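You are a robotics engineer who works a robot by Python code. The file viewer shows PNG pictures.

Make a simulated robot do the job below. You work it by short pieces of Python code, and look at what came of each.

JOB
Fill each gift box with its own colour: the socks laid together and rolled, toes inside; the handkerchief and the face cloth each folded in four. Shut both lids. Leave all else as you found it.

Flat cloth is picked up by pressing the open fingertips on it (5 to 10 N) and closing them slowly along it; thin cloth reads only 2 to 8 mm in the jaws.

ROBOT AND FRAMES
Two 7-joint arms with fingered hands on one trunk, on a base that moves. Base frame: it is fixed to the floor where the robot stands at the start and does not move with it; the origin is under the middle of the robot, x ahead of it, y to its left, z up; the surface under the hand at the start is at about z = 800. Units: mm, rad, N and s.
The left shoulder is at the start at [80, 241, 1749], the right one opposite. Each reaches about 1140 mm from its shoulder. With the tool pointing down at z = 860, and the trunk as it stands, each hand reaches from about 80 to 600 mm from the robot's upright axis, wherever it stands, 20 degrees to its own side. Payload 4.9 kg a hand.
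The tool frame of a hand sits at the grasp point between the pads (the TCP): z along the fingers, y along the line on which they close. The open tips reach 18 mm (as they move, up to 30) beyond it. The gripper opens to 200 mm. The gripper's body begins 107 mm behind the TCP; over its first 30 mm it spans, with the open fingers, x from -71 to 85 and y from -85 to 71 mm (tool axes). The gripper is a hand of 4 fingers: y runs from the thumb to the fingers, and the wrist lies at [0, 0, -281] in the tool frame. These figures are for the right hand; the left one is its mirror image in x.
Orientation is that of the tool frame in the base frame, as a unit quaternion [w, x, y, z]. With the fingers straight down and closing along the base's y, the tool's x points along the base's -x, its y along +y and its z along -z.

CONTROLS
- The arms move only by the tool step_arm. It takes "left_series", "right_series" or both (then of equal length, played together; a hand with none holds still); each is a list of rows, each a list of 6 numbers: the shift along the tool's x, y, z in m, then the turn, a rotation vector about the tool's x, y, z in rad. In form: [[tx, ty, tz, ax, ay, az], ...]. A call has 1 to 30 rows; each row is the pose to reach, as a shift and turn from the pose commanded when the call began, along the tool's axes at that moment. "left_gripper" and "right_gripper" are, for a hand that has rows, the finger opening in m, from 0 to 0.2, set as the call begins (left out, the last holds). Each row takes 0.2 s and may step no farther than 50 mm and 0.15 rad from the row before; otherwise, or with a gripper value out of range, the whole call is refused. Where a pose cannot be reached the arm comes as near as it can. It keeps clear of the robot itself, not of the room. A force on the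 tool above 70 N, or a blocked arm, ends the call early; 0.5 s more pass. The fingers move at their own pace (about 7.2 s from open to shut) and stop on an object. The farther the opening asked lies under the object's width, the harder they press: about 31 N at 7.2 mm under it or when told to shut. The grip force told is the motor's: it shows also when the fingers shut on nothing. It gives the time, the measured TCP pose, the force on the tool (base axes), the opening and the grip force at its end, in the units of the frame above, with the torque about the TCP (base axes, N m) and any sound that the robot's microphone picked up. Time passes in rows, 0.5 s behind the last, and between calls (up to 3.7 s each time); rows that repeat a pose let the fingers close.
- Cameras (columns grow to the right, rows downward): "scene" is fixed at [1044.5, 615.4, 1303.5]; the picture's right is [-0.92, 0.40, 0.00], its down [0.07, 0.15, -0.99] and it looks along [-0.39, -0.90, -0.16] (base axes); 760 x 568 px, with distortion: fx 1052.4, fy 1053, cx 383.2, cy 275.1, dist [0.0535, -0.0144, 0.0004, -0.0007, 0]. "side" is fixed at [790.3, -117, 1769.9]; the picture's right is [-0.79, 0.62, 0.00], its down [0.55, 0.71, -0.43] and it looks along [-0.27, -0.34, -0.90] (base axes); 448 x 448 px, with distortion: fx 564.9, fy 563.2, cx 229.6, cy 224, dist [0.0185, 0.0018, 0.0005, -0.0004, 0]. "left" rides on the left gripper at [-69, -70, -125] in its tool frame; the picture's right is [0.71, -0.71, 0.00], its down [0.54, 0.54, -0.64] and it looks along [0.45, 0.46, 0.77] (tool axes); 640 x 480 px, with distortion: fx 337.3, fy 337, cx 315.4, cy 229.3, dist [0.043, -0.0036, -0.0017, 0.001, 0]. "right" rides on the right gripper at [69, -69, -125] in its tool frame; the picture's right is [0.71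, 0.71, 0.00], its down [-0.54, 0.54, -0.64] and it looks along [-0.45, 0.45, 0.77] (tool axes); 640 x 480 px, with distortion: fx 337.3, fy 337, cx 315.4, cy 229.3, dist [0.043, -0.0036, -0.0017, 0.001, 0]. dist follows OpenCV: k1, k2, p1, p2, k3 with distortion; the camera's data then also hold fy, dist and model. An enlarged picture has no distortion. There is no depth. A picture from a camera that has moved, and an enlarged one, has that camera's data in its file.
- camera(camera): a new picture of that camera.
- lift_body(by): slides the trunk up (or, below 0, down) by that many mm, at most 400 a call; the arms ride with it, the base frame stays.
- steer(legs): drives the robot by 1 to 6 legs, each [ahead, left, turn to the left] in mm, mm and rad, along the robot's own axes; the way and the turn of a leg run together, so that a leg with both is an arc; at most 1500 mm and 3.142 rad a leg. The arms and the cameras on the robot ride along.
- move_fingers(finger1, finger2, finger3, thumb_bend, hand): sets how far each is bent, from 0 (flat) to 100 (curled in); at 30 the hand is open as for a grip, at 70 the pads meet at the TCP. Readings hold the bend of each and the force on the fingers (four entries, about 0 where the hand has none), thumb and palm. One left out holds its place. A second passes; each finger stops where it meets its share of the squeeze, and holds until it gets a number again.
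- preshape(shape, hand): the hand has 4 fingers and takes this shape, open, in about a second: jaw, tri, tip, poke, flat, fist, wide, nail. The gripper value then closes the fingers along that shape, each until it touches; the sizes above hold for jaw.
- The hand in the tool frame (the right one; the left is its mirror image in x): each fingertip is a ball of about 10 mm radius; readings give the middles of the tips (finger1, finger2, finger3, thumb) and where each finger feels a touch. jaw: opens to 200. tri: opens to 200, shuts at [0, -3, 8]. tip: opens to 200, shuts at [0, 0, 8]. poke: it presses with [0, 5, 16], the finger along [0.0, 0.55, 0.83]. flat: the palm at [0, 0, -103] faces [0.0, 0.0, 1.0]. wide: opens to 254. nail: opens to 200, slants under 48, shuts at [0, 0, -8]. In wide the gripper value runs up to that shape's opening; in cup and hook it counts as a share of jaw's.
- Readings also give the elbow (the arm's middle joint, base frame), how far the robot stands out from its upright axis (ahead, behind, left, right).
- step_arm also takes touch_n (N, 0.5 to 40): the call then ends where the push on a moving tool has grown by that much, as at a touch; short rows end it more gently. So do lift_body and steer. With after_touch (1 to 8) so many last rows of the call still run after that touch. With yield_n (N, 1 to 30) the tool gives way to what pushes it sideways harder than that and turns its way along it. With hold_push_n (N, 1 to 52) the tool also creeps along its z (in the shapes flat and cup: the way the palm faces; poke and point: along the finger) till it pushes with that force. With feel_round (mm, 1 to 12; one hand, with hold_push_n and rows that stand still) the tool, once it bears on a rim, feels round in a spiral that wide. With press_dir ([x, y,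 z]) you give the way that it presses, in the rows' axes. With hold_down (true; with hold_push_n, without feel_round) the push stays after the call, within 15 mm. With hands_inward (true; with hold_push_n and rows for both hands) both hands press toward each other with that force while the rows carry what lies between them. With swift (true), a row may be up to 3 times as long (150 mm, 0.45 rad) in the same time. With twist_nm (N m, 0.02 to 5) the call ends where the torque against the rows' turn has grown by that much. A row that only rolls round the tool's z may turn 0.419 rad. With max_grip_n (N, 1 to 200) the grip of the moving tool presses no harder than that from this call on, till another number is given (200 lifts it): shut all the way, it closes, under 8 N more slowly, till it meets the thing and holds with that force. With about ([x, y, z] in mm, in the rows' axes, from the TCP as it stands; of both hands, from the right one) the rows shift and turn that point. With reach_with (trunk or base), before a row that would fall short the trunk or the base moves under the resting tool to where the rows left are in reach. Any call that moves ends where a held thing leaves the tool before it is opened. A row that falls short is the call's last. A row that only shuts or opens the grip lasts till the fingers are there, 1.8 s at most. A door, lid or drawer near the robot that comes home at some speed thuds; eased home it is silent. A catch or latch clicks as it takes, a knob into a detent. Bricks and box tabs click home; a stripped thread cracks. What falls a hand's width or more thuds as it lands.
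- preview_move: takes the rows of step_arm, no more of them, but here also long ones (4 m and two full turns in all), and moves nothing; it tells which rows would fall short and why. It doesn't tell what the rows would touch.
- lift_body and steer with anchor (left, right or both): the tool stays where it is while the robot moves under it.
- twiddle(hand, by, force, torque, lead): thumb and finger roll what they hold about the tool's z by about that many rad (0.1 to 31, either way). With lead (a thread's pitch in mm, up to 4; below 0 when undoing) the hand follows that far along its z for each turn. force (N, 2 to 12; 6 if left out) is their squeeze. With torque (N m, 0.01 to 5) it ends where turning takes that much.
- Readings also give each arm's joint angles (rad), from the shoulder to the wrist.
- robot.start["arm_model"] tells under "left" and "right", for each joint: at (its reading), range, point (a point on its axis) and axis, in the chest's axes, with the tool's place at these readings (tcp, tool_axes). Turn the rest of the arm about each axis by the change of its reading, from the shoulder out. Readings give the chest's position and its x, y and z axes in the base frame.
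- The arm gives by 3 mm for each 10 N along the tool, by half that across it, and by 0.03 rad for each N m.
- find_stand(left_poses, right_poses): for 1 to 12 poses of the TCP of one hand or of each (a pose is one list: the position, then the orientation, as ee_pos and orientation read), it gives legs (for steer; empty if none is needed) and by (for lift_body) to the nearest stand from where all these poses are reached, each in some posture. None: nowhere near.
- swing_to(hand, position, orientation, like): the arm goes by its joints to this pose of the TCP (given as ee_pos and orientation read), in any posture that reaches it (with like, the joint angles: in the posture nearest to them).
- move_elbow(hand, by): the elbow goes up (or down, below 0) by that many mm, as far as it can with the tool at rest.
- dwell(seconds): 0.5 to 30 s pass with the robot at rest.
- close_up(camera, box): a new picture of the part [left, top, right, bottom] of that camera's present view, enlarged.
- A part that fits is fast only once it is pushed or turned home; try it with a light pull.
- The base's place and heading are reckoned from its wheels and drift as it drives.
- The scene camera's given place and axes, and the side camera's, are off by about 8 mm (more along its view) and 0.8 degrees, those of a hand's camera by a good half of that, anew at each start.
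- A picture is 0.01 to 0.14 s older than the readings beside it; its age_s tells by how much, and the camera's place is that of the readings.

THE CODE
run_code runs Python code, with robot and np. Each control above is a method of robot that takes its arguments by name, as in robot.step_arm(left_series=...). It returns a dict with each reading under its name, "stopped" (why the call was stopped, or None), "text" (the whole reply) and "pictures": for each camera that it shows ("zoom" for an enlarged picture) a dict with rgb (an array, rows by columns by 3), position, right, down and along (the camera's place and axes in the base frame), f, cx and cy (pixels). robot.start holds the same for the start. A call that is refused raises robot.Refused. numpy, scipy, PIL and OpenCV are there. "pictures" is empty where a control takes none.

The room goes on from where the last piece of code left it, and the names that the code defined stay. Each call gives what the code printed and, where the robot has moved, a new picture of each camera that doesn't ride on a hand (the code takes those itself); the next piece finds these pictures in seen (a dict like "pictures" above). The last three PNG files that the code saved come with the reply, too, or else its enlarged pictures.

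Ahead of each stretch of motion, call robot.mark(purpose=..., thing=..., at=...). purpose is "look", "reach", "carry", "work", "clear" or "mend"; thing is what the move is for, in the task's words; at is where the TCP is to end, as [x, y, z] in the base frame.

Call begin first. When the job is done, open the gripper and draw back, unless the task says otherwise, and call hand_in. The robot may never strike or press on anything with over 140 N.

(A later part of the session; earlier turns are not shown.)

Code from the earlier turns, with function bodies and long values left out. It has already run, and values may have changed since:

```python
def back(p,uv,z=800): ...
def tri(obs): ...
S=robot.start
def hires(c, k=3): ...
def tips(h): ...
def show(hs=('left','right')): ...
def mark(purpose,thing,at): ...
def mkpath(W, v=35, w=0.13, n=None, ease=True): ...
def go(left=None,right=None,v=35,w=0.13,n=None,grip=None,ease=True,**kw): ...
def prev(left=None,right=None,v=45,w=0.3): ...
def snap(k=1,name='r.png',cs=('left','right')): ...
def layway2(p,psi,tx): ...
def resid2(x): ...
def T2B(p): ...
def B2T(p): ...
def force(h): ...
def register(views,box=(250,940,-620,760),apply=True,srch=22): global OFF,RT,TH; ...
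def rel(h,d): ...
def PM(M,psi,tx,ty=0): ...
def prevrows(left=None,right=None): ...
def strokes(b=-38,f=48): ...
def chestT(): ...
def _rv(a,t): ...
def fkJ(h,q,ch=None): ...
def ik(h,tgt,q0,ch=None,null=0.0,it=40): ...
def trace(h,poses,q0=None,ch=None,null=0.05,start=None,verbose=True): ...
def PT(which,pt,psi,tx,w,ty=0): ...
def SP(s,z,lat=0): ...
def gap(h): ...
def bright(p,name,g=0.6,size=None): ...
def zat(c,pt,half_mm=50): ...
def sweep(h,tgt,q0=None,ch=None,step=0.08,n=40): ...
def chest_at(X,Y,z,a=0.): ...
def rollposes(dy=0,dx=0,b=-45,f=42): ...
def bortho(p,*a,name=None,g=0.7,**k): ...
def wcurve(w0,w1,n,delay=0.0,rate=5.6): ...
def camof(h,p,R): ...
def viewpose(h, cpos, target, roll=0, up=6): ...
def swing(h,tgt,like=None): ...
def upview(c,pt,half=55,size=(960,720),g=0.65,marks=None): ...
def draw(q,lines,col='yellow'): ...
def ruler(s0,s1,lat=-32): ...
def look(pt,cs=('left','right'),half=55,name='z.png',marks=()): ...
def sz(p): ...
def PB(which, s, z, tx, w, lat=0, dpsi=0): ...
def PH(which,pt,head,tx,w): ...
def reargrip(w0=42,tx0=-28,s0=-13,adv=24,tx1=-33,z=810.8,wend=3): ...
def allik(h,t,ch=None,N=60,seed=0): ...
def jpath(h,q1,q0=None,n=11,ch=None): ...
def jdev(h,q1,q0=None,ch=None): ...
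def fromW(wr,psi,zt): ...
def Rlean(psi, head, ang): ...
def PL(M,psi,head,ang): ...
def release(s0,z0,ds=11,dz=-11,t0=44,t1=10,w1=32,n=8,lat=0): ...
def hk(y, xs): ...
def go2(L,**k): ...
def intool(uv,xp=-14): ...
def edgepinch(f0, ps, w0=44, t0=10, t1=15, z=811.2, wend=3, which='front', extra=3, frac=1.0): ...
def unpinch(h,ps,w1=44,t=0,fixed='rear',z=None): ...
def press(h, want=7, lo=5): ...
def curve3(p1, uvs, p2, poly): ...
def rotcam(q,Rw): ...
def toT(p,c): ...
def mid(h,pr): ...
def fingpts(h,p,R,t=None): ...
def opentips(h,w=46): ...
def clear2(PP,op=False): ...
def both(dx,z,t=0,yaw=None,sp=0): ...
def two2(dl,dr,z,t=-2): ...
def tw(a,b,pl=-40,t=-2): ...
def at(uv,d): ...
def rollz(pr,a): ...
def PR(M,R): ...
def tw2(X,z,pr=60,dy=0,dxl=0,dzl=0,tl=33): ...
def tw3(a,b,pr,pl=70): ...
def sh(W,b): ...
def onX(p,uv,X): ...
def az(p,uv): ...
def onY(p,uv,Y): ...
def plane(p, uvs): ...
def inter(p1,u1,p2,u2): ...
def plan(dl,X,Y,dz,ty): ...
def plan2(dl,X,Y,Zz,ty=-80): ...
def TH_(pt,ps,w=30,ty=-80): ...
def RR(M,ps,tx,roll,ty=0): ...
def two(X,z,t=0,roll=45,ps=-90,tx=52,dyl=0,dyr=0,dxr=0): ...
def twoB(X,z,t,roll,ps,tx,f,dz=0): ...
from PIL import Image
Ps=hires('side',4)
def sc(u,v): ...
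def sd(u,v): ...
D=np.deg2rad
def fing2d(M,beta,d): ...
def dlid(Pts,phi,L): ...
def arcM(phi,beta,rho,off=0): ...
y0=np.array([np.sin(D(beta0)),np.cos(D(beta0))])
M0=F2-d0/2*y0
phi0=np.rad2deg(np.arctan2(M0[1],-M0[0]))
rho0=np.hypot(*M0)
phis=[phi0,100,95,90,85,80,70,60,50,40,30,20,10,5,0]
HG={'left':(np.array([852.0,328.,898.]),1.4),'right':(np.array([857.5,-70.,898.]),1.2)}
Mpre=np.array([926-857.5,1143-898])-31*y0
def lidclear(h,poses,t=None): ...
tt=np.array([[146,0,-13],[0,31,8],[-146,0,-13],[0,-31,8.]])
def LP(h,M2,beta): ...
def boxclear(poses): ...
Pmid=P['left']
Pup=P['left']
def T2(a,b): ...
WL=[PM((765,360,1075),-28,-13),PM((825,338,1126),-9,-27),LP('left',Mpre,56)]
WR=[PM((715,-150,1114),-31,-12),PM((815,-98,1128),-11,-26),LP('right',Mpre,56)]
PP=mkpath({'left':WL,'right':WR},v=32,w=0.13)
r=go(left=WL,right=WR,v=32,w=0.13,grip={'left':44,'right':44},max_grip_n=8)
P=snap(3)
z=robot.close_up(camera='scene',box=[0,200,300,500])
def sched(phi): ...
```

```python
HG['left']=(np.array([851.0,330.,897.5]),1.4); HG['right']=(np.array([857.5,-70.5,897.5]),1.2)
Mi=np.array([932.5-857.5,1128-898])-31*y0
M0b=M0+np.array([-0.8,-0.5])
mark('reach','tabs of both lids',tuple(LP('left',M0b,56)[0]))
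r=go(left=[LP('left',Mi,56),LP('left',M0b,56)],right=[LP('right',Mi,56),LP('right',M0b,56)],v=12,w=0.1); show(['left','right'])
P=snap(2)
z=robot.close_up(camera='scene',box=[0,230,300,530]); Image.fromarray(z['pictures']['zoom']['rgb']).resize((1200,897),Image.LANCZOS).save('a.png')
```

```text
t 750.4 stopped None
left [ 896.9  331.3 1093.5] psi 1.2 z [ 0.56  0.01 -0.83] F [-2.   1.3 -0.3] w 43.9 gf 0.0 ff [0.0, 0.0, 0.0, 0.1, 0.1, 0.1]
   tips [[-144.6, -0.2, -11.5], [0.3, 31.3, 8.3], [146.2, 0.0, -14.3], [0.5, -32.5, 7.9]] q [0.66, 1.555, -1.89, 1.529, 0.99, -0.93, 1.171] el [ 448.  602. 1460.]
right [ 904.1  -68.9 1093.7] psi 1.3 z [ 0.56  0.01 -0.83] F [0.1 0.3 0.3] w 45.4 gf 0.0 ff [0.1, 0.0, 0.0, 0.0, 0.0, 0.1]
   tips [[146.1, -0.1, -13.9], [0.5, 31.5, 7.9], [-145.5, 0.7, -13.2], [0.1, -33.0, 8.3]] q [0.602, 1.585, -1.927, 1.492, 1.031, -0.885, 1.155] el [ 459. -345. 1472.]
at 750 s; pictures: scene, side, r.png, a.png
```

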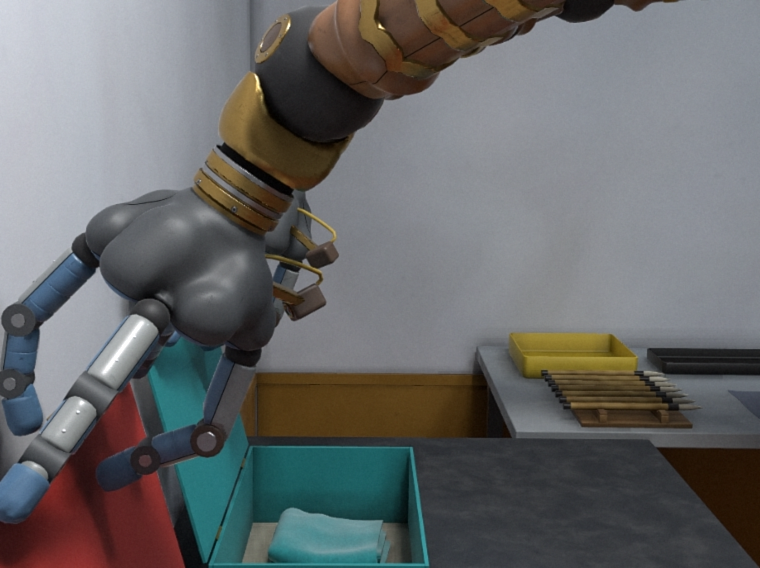

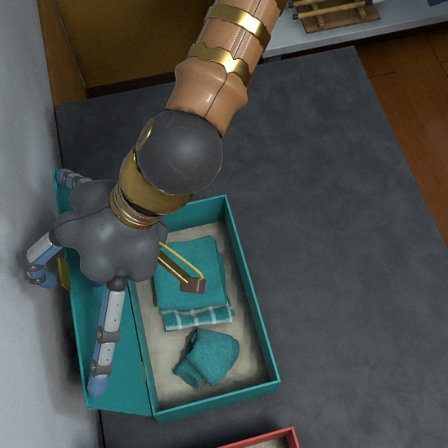

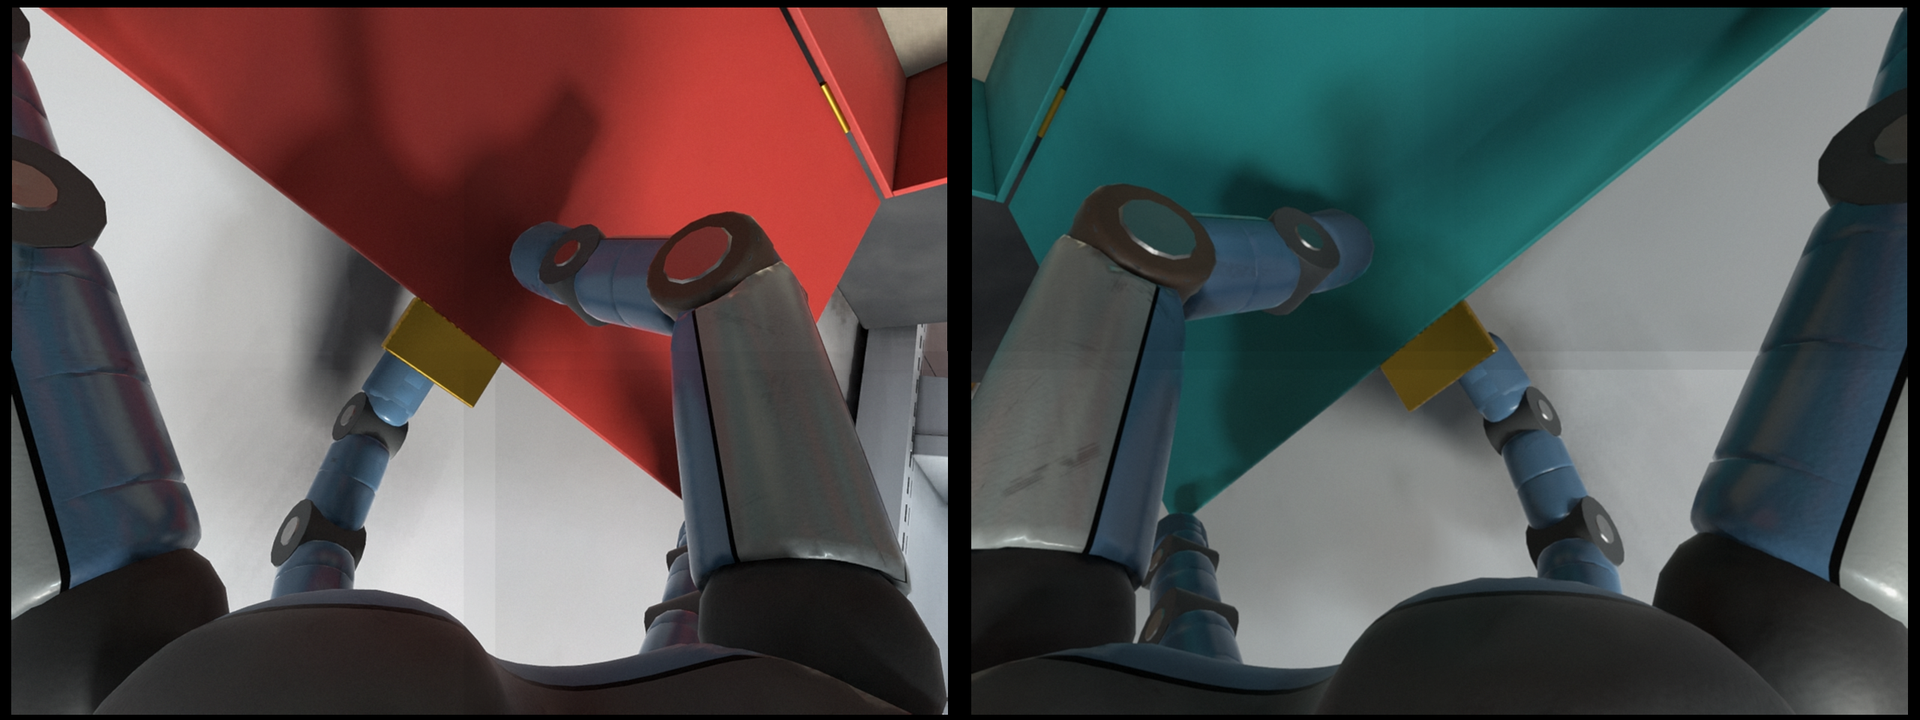

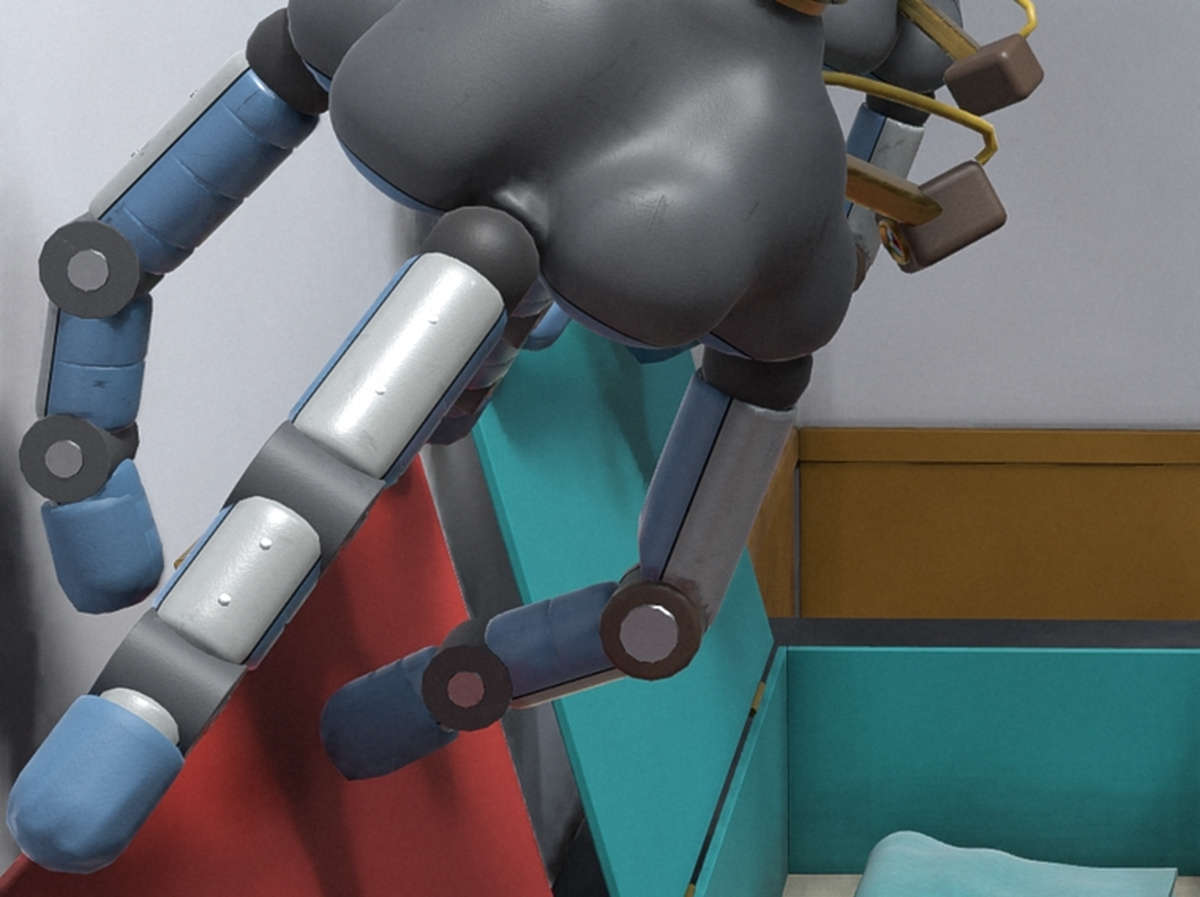

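```python
Ps2=hires('side',4)
a=Ps['rgb'][600:,100:1200].astype(float); b=Ps2['rgb'][600:,100:1200].astype(float)
g=np.stack([a.mean(2),b.mean(2),b.mean(2)],2)
Image.fromarray(np.clip(g*1.5,0,255).astype(np.uint8)).save('a.png')
print(np.round(tips('left'),1)); print(np.round(tips('right'),1))
print(S['text'][:1500])
```

```text
[[ 893.3  186.6 1103.1]
 [ 927.4  332.3 1104.2]
 [ 885.7  477.4 1105.1]
 [ 874.4  331.3 1068.7]]
[[ 892.9   77.  1105. ]
 [ 934.6  -67.7 1104.8]
 [ 900.7 -214.5 1105.2]
 [ 881.4  -69.3 1068.4]]
time_s: 750.4
left_ee_pos: [953.2, -49.8, 1093.5]
left_orientation: [0.244, 0.793, 0.533, 0.163]
left_wrist_force: [-1.3, 2.0, -0.3]
left_torque: [-0.6, -0.32, -0.03]
left_grip_width: 43.9
left_finger_force: 0.0
left_shape: tip
left_bend: [0.0, 61.0, 0.0, 61.0]
left_finger forces: [0.0, 0.0, 0.0, 0.1, 0.1, 0.1]
left_fingertips: [[-144.6, -0.2, -11.5], [0.3, 31.3, 8.3], [146.2, 0.0, -14.3], [0.5, -32.5, 7.9]]
left_joint angles: [0.66, 1.555, -1.89, 1.529, 0.99, -0.93, 1.171]
left_elbow: [649.0, 377.0, 1460.0]
right_ee_pos: [800.7, -419.9, 1093.7]
right_orientation: [0.243, 0.793, 0.534, 0.163]
right_wrist_force: [0.2, 0.2, 0.3]
right_torque: [0.1, -0.04, 0.07]
right_grip_width: 45.4
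right_finger_force: 0.0
right_shape: tip
right_bend: [0.0, 61.0, 0.0, 61.0]
right_finger forces: [0.1, 0.0, 0.0, 0.0, 0.0, 0.1]
right_fingertips: [[146.1, -0.1, -13.9], [0.5, 31.5, 7.9], [-145.5, 0.7, -13.2], [0.1, -33.0, 8.3]]
right_joint angles: [0.602, 1.585, -1.927, 1.492, 1.031, -0.885, 1.155]
right_elbow: [283.0, -496.0, 1472.0]
left joints allow a turn about the tool's z of: [4.538, -2.793]
right joints allow a turn about the tool's z of: [4.363, -4.363]
trunk travel left (down, up): [-499.0, 341.0]
robot x, y, heading: [39.4, 117.1, -0.413]
stands out: [960.0, 300.0, 570.0, 550.0]
chest position: [44.7, 112.6, 1480.1]
chest axes: [[0.9166, -0.3997, -0.0059], [0.3997, 0.9166, -0.0001], [0.0054, -0.0023, 1.0]]
at 750 s; pictures: a.png
```

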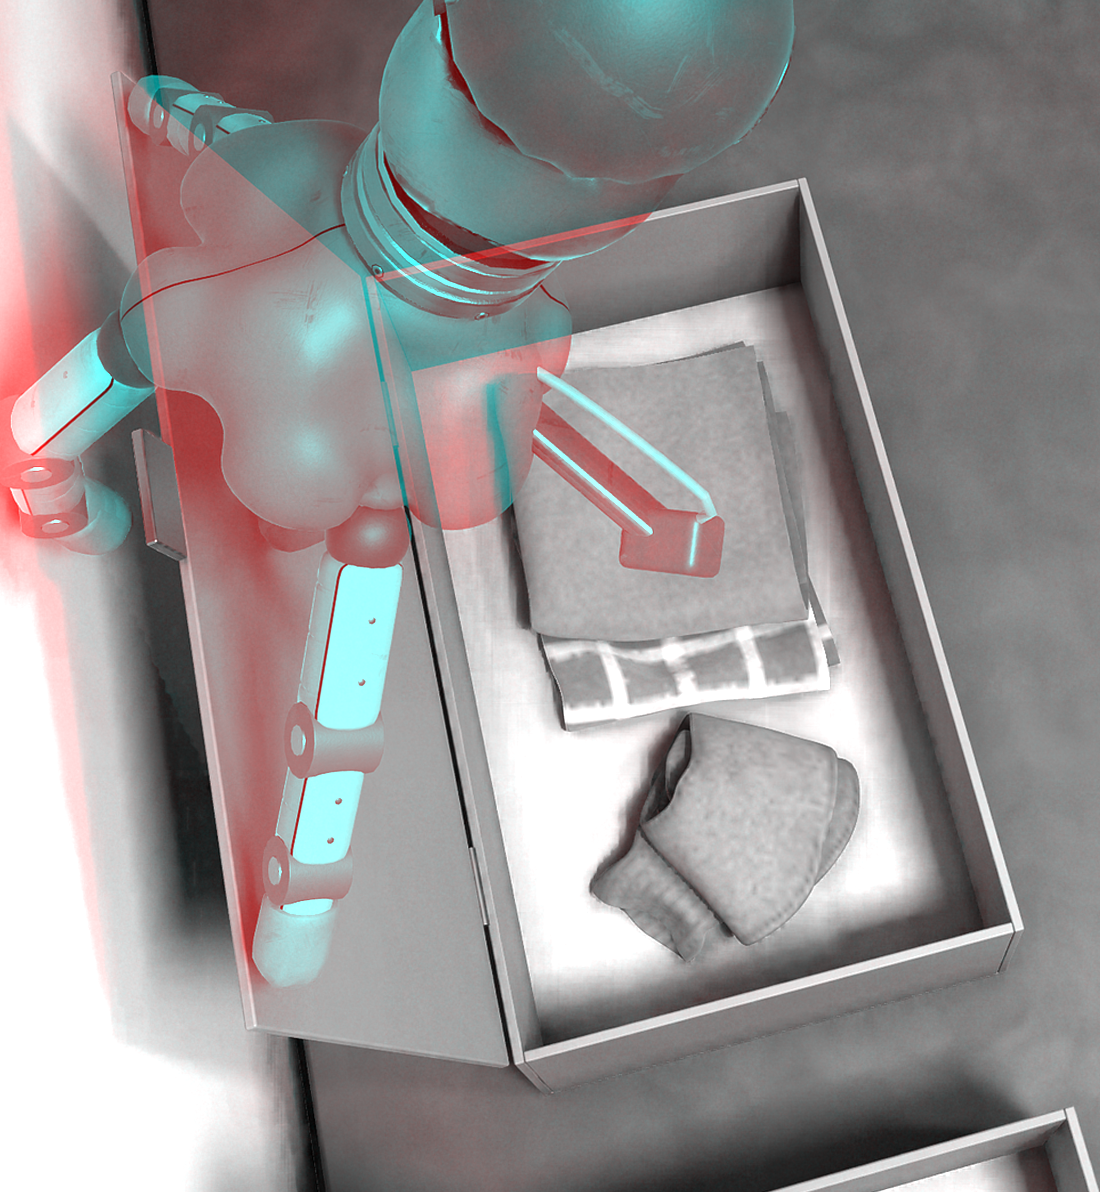

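```python
def sched(phi):
    beta=np.interp(phi,[0,20,45,70,85,110],[25,30,42,53,56,56])
    rho=np.interp(phi,[0,25,50,70,85,95,phi0],[211,212,213,211,206,201,rho0-0.7])
    return beta,rho
def AW(h,ps,off=0): return [LP(h,arcM(p,*sched(p),off),sched(p)[0]) for p in ps]
ps=[100,95,90,85,80,75,70]
mark('work','shut both lids',tuple(AW('left',[0])[0][0]))
r=go(left=AW('left',ps),right=AW('right',ps),v=14,w=0.1,grip={'left':34,'right':34}); show(['left','right'])
print(S['text'][-300:] if 'sound' in S['text'] else '')
P=snap(2)
```

```text
t 753.1 stopped None
left [ 773.4  328.4 1101.9] psi 1.3 z [ 0.6   0.01 -0.8 ] F [-1.4 -1.3 -2.8] w 34.9 gf 0.0 ff [0.1, 0.0, 0.0, 0.0, 0.1, 0.0]
   tips [[-147.0, 0.1, -13.0], [-0.6, 27.5, 7.5], [144.1, 0.0, -11.7], [0.2, -27.2, 7.7]] q [0.834, 1.566, -1.918, 1.957, 0.745, -1.073, 1.452] el [ 400.  664. 1464.]
right [ 780.7  -71.1 1101.7] psi 1.2 z [ 0.6   0.01 -0.8 ] F [ 0.  -0.3 -0.7] w 34.2 gf 0.1 ff [0.0, 0.0, 0.0, 0.0, 0.0, 0.1]
   tips [[146.4, 0.5, -13.2], [0.4, 26.3, 7.8], [-145.5, 0.7, -13.2], [0.0, -26.9, 8.4]] q [0.778, 1.607, -1.95, 1.927, 0.771, -1.021, 1.456] el [ 415. -410. 1482.]
at 753 s; pictures: scene, side, r.png
```

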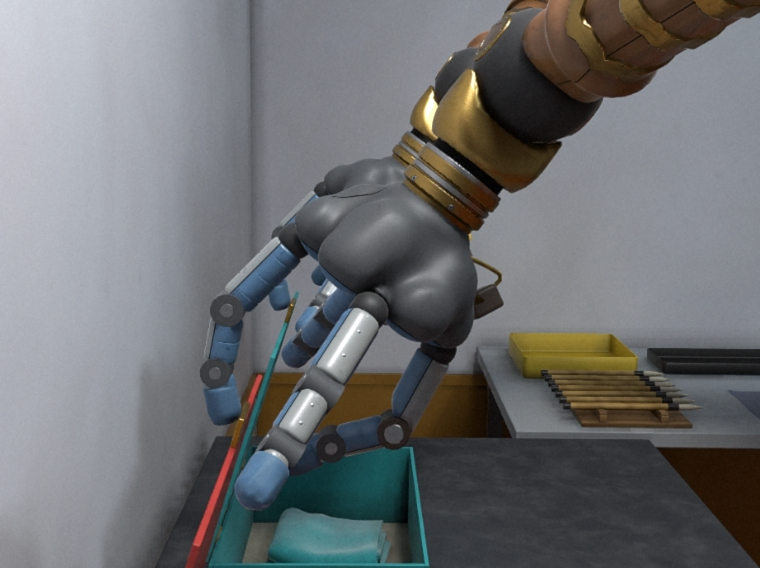

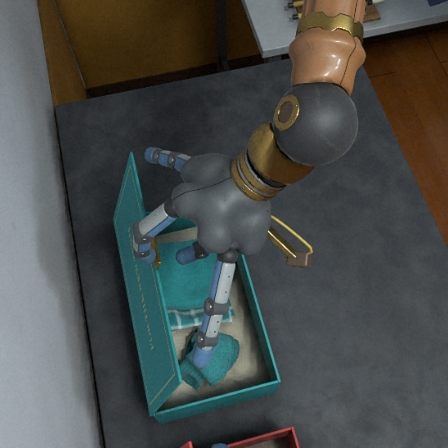

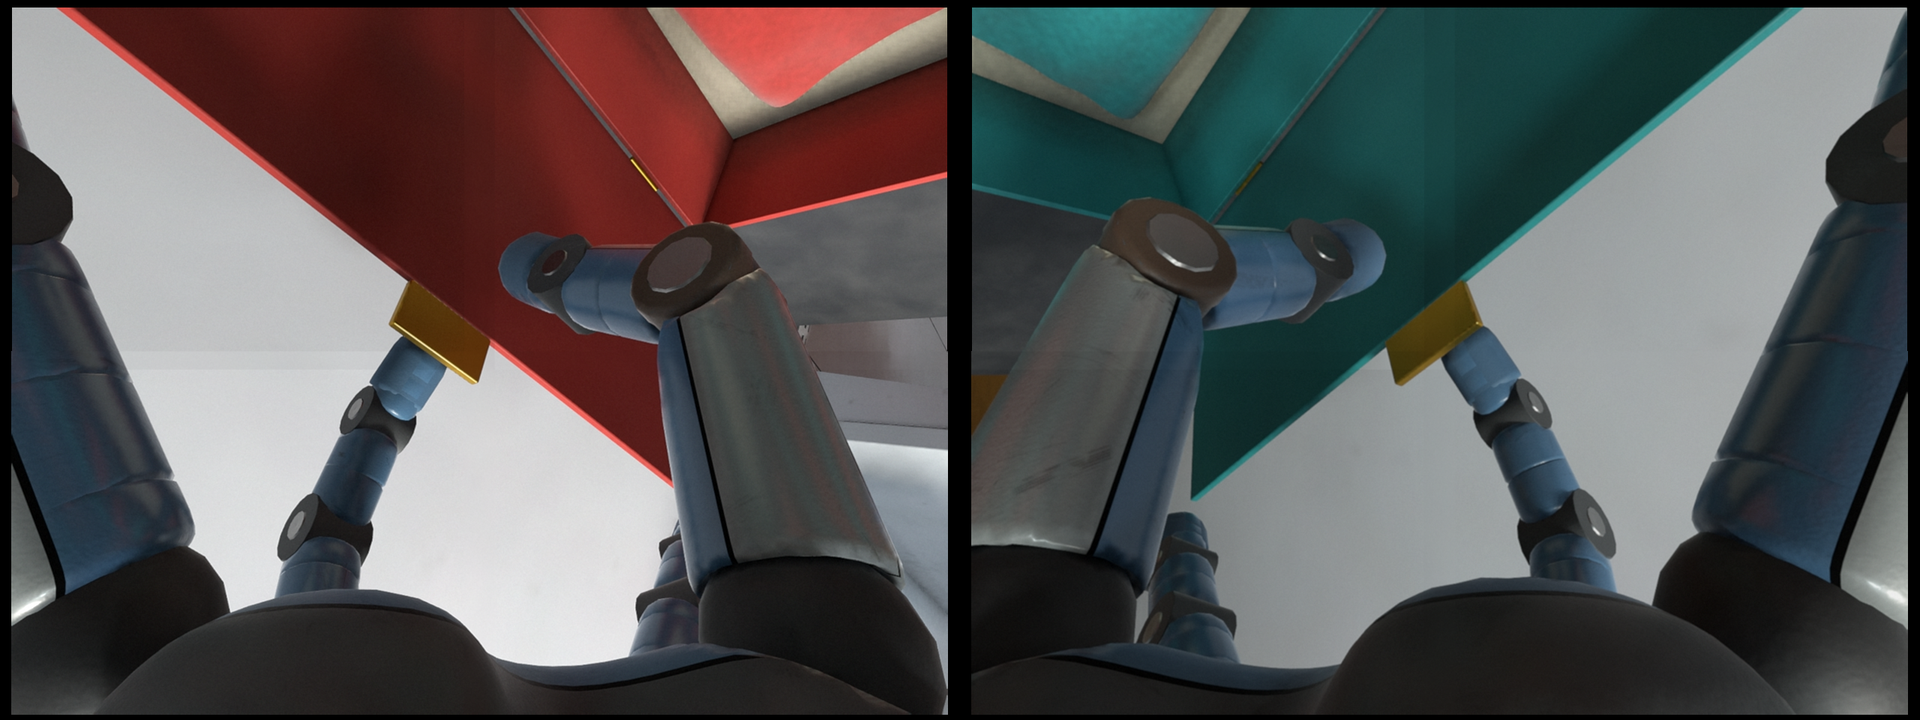

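```python
ps=[62,54,46,38,30,22,15,9,4]
WL=AW('left',ps)+AW('left',[0],-2); WR=AW('right',ps)+AW('right',[0],-2)
r=prev(WL[::2]+WL[-1:],WR[::2]+WR[-1:]); ok='every row' in r['text']; print(ok)
PP=mkpath({'left':WL,'right':WR},v=17,w=0.1)
print([round(np.linalg.norm(PP['left'][i+1][0]-PP['left'][i][0])) for i in range(len(PP['left'])-1)])
if ok:
    r=go(left=WL,right=WR,v=17,w=0.1,grip={'left':22,'right':22}); show(['left','right'])
    print([l for l in S['text'].split('\n') if 'sound' in l or 'click' in l or 'thud' in l or 'touch' in l])
    print(np.round(tips('left'),1)); print(np.round(tips('right'),1))
    P=snap(3)
```

```text
every row is in reach
left fingertips at the last pose, as now bent (base frame): [[642.0, -82.0, 904.0], [725.0, 42.0, 919.0], [752.0, 187.0, 903.0], [704.0, 51.0, 870.0]]
right fingertips at the last pose, as now bent (base frame): [[600.0, -181.0, 904.0], [572.0, -327.0, 919.0], [490.0, -451.0, 904.0], [552.0, -319.0, 871.0]]
True
[16, 16, 16, 16, 16, 16, 16, 16, 16, 16, 16, 16, 16, 16, 16, 10, 5]
heard: thud, thud
t 757.4 stopped None
left [632.5 324.3 898.8] psi 1.2 z [ 0.91  0.02 -0.42] F [-2.9 -2.2  3.1] w 20.9 gf 0.1 ff [0.1, 0.3, 0.0, 0.0, 0.1, 0.0]
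   tips [[-147.0, 0.1, -13.0], [-0.2, 20.0, 7.4], [144.6, -0.7, -11.4], [0.1, -21.2, 8.4]] q [1.014, 1.063, -2.456, 1.944, -0.564, -1.26, 1.96] el [ 292.  664. 1235.]
right [639.5 -74.5 898.9] psi 1.3 z [ 0.91  0.02 -0.42] F [0.7 1.5 0. ] w 22.0 gf 0.1 ff [0.1, 0.0, 0.0, 0.0, 0.1, 0.0]
   tips [[146.4, 0.5, -13.2], [0.0, 20.7, 7.9], [-145.5, 0.7, -13.2], [0.1, -20.2, 7.6]] q [0.976, 1.079, -2.447, 1.93, -0.553, -1.23, 1.957] el [ 303. -422. 1241.]
['left_touch: [-, [0.0, 11.9, 12.0], -, -]', 'heard: thud, thud']
[[623.8 177.1 905. ]
 [647.6 324.5 913.8]
 [618.8 468.7 902.3]
 [631.1 324.3 876. ]]
[[ 624.5   71.7  904.4]
 [ 655.5  -74.1  914.3]
 [ 631.1 -220.2  905.7]
 [ 637.8  -74.5  877.4]]
at 757 s; pictures: scene, side, r.png
```

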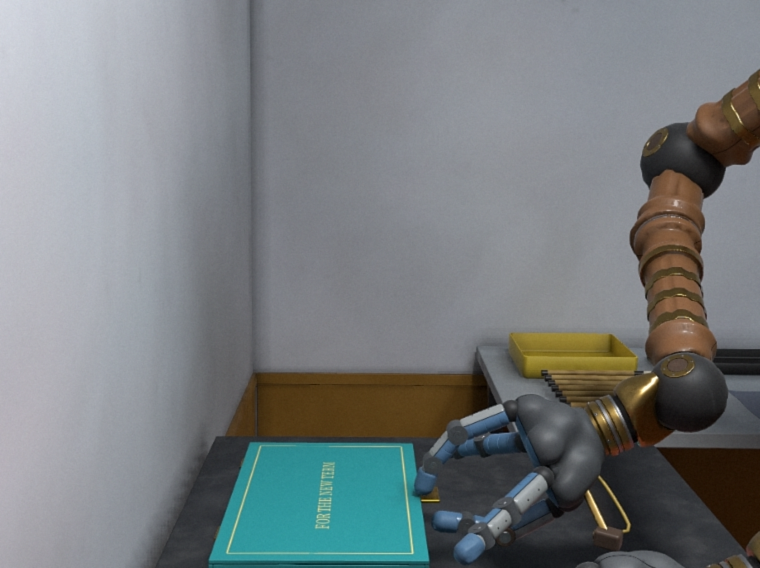

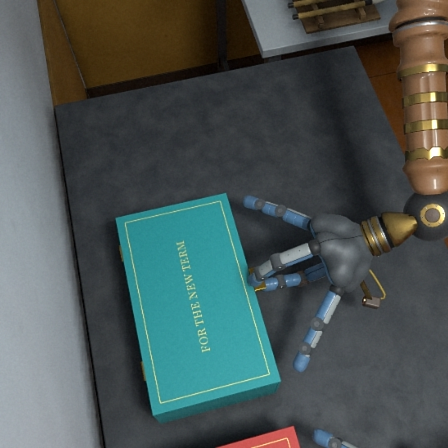

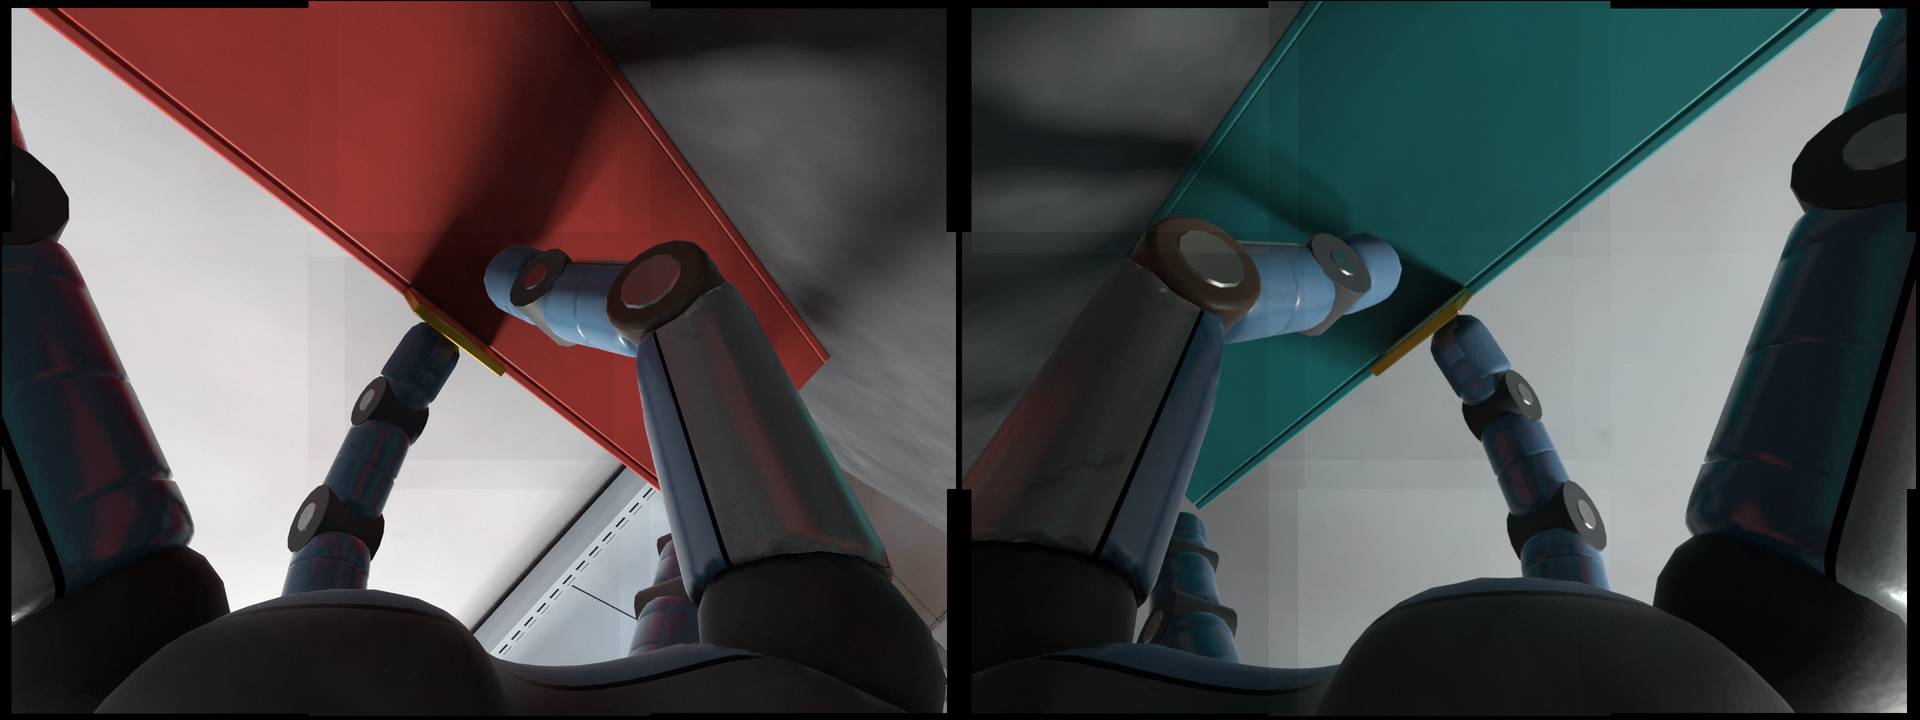

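```python
z=robot.close_up(camera='side',box=[145,330,295,448]); a=z['pictures']['zoom']['rgb']
Image.fromarray(a).resize((1100,1100),Image.LANCZOS).save('a.png')
z=robot.close_up(camera='scene',box=[200,480,460,568]); a=z['pictures']['zoom']['rgb']
Image.fromarray(np.clip(a*1.4,0,255).astype(np.uint8)).resize((1520,1136),Image.LANCZOS).save('b.png')
im=np.concatenate([P['left']['rgb'][200:800,450:1150],P['right']['rgb'][200:800,750:1450]],1)
Image.fromarray(np.clip(im*1.8,0,255).astype(np.uint8)).save('c.png')
```

```text
at 757 s; pictures: a.png, b.png, c.png
```

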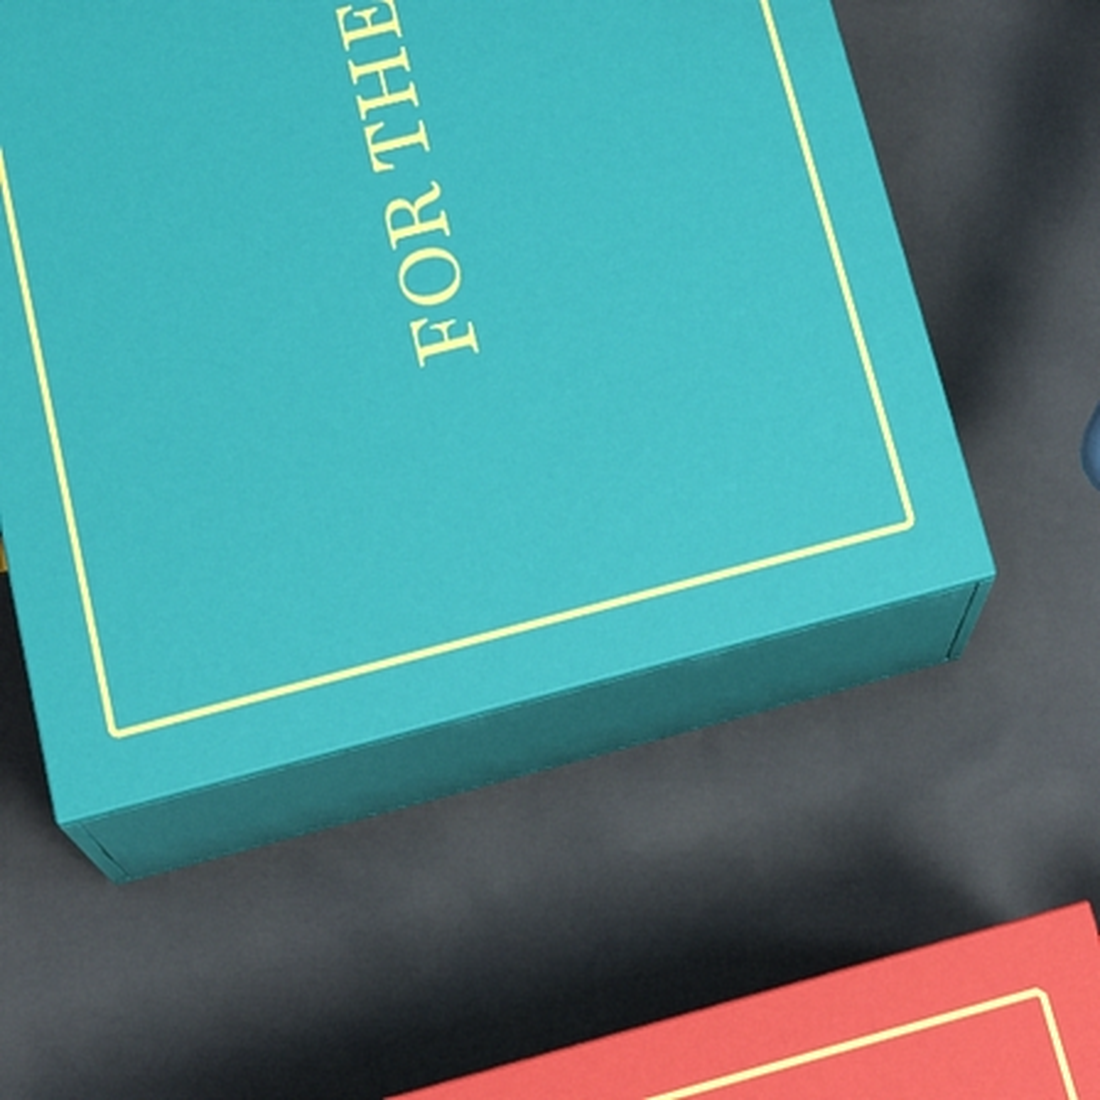

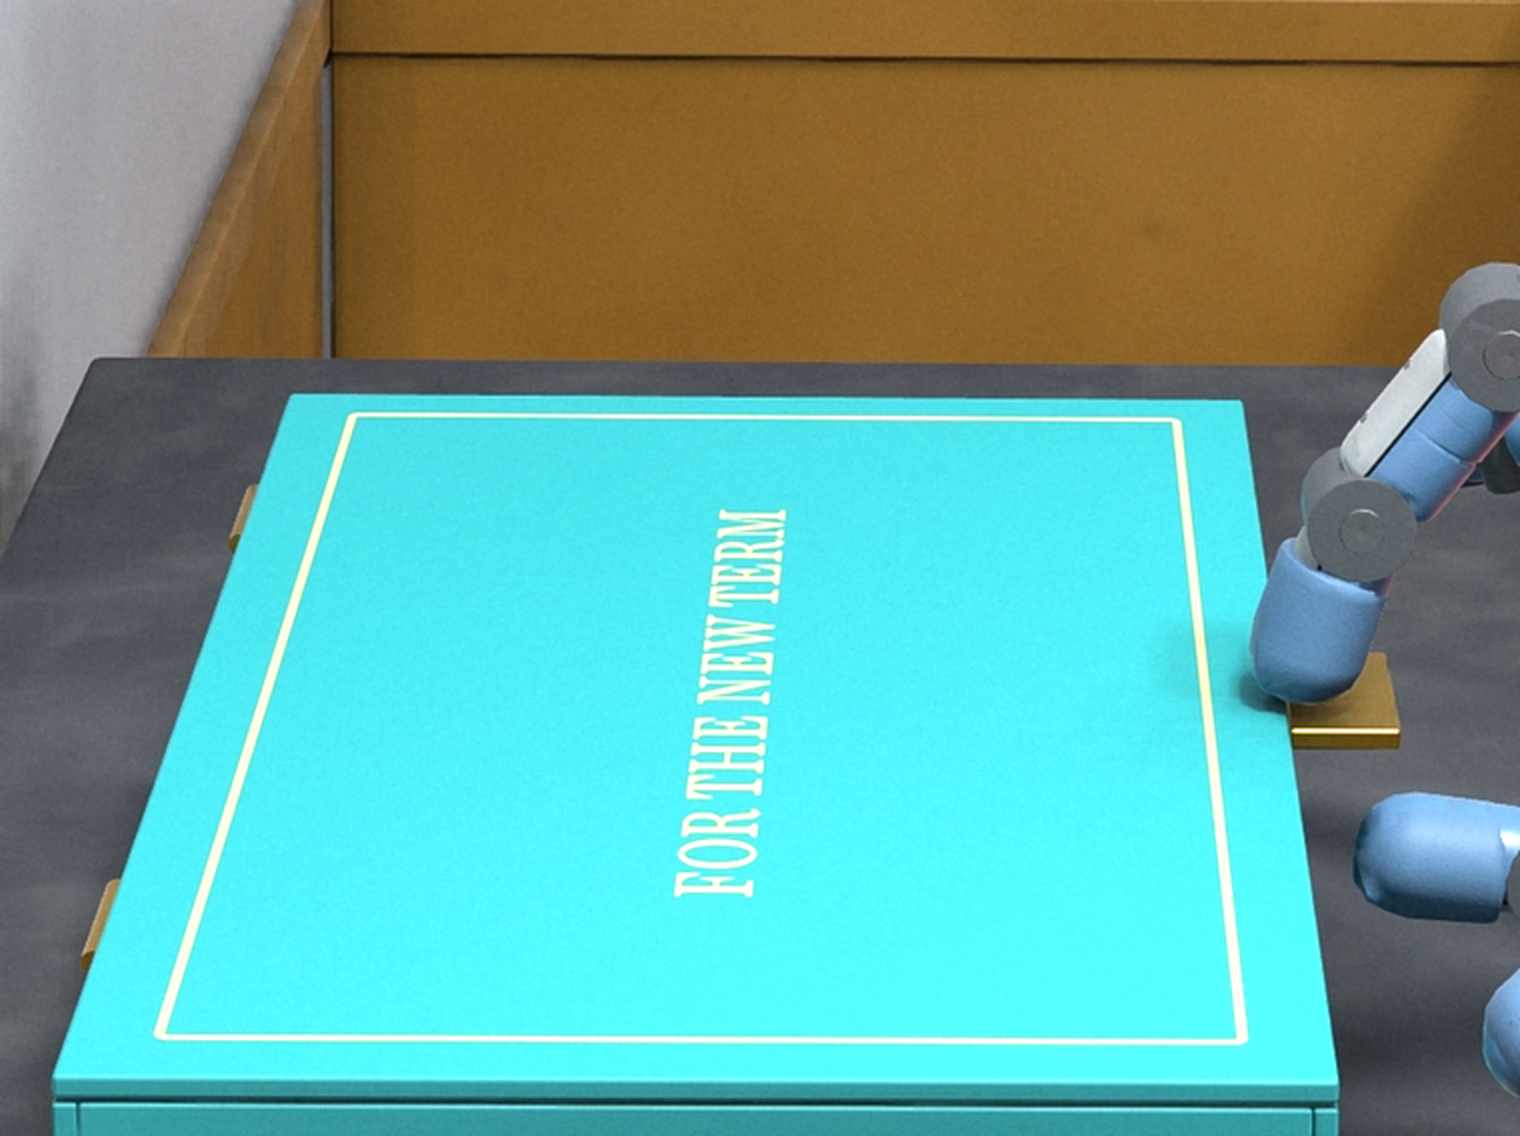

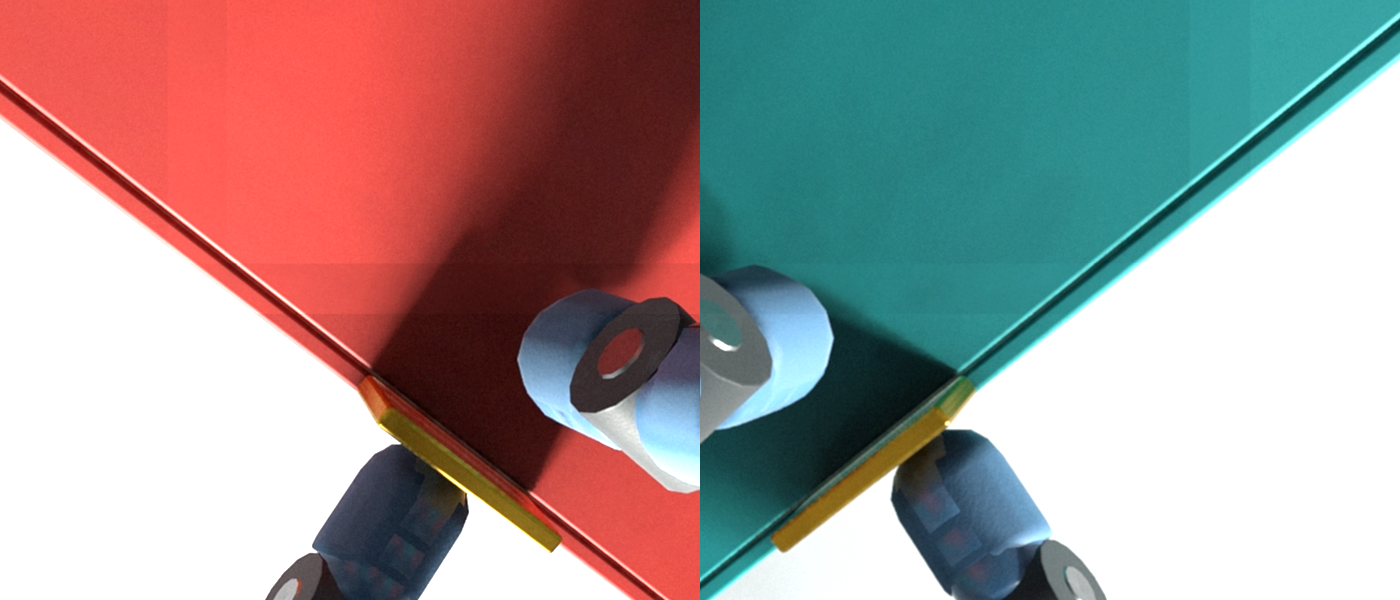

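```python
def RW(h): return [LP(h,np.array([-235.,3]),26),LP(h,np.array([-275.,22]),31),LP(h,np.array([-330.,110]),48)]
r=prev(RW('left'),RW('right')); ok='every row' in r['text']; print(ok)
if ok:
    mark('clear','both gift boxes',tuple(RW('left')[-1][0]))
    r=go(left=RW('left'),right=RW('right'),v=24,w=0.1,grip={'left':80,'right':80}); show(['left','right'])
    print([l for l in S['text'].split('\n') if 'heard' in l or 'touch' in l])
    P=snap(3)
```

```text
every row is in reach
left fingertips at the last pose, as now bent (base frame): [[537.0, -39.0, 1022.0], [618.0, 86.0, 1020.0], [647.0, 230.0, 1020.0], [590.0, 97.0, 992.0]]
right fingertips at the last pose, as now bent (base frame): [[494.0, -138.0, 1023.0], [467.0, -284.0, 1021.0], [384.0, -408.0, 1023.0], [438.0, -272.0, 993.0]]
True
t 759.7 stopped None
left [ 515.7  322.6 1012.9] psi 1.4 z [ 0.67  0.01 -0.74] F [-2.9 -0.1  0.1] w 79.6 gf 0.0 ff [0.1, 0.0, 0.0, 0.1, 0.1, 0.0]
   tips [[-147.0, 0.1, -13.0], [-0.1, 49.0, 8.3], [144.6, -0.7, -11.4], [0.7, -50.4, 8.0]] q [1.084, 1.293, -2.32, 2.468, 0.056, -1.442, 1.724] el [ 295.  718. 1331.]
right [ 522.4  -77.1 1013.5] psi 1.4 z [ 0.67  0.01 -0.75] F [1.2 0.7 0.5] w 80.3 gf 0.1 ff [0.0, 0.1, 0.0, 0.0, 0.1, 0.0]
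   tips [[146.4, 0.5, -13.2], [-0.3, 49.5, 8.0], [-145.5, 0.7, -13.2], [0.4, -49.3, 7.9]] q [1.045, 1.326, -2.311, 2.454, 0.08, -1.401, 1.721] el [ 310. -477. 1345.]
[]
at 760 s; pictures: scene, side, r.png
```

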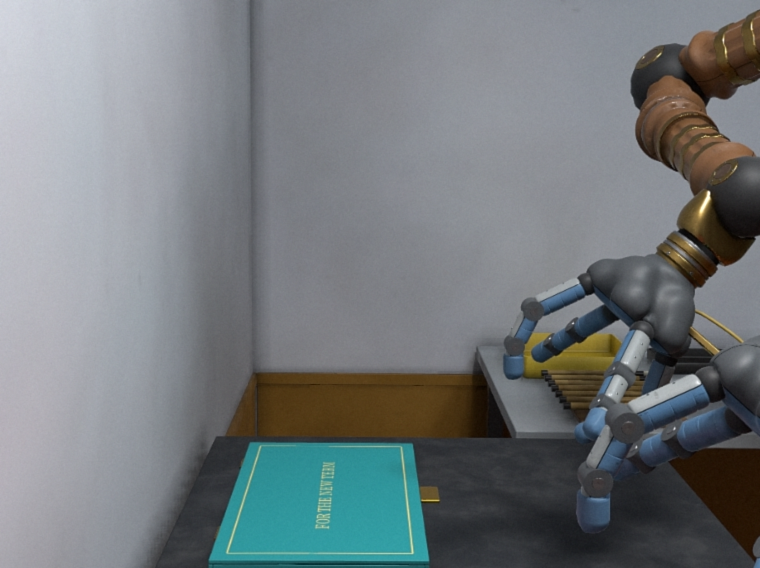

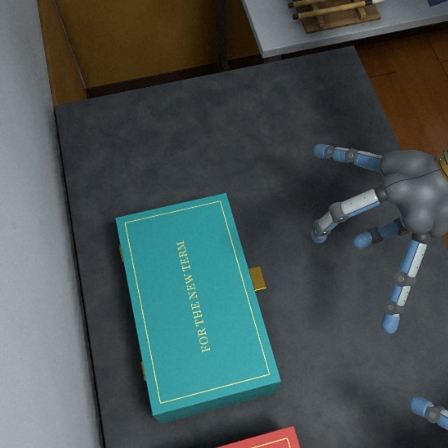

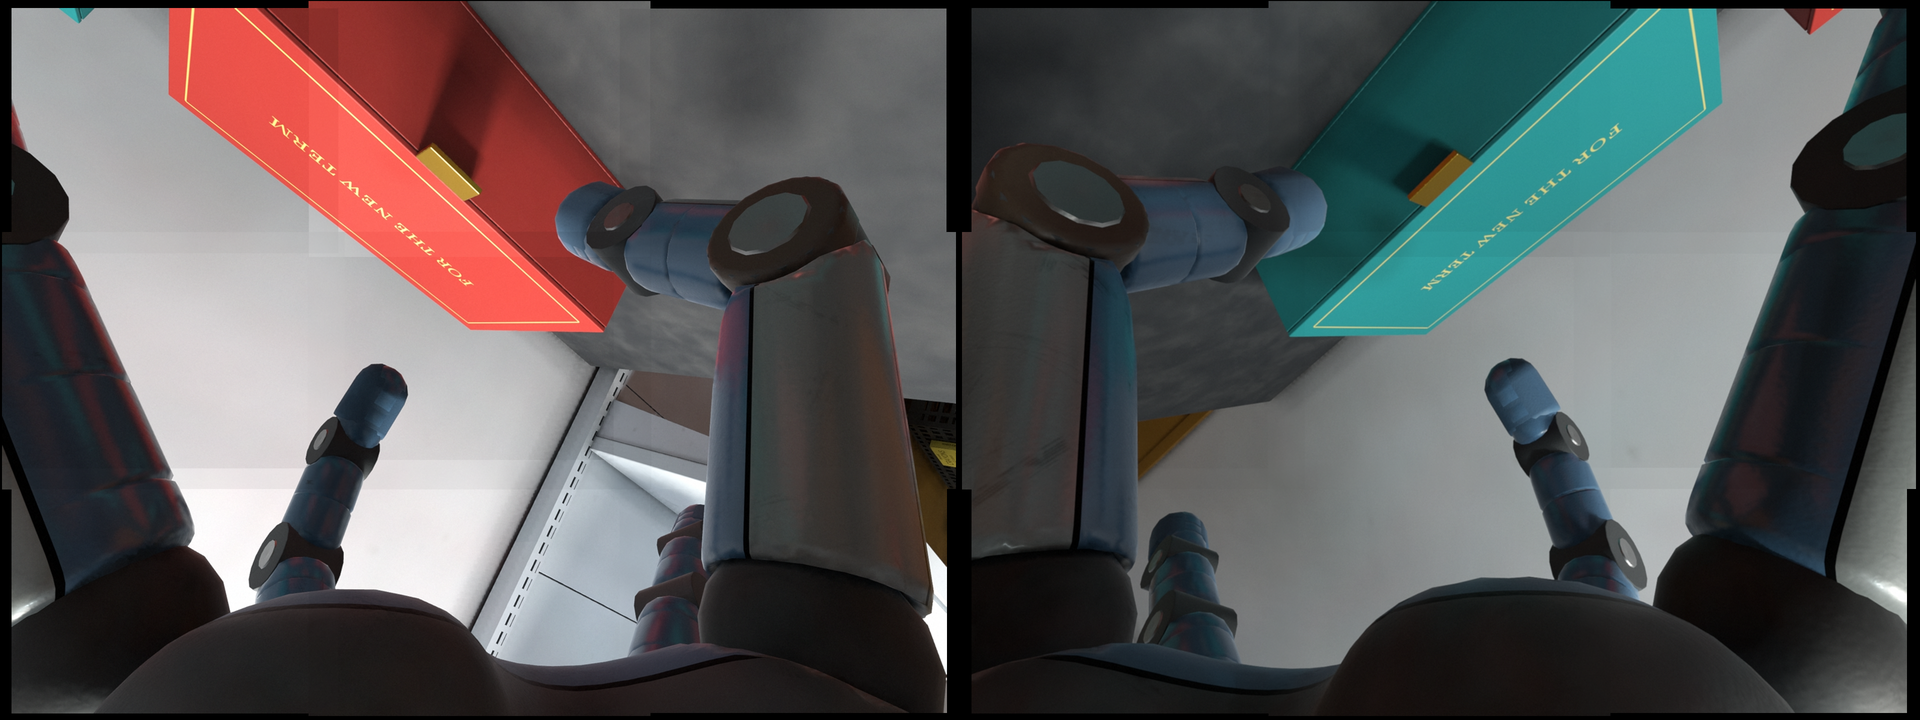

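```python
st=robot.start['pictures']
a=np.concatenate([st['scene']['rgb'],seen['scene']['rgb']],1)
b=np.concatenate([st['side']['rgb'],seen['side']['rgb']],1)
Image.fromarray(a).save('a.png'); Image.fromarray(b).resize((1568,784),Image.LANCZOS).save('b.png')
```

```text
at 760 s; pictures: a.png, b.png
```

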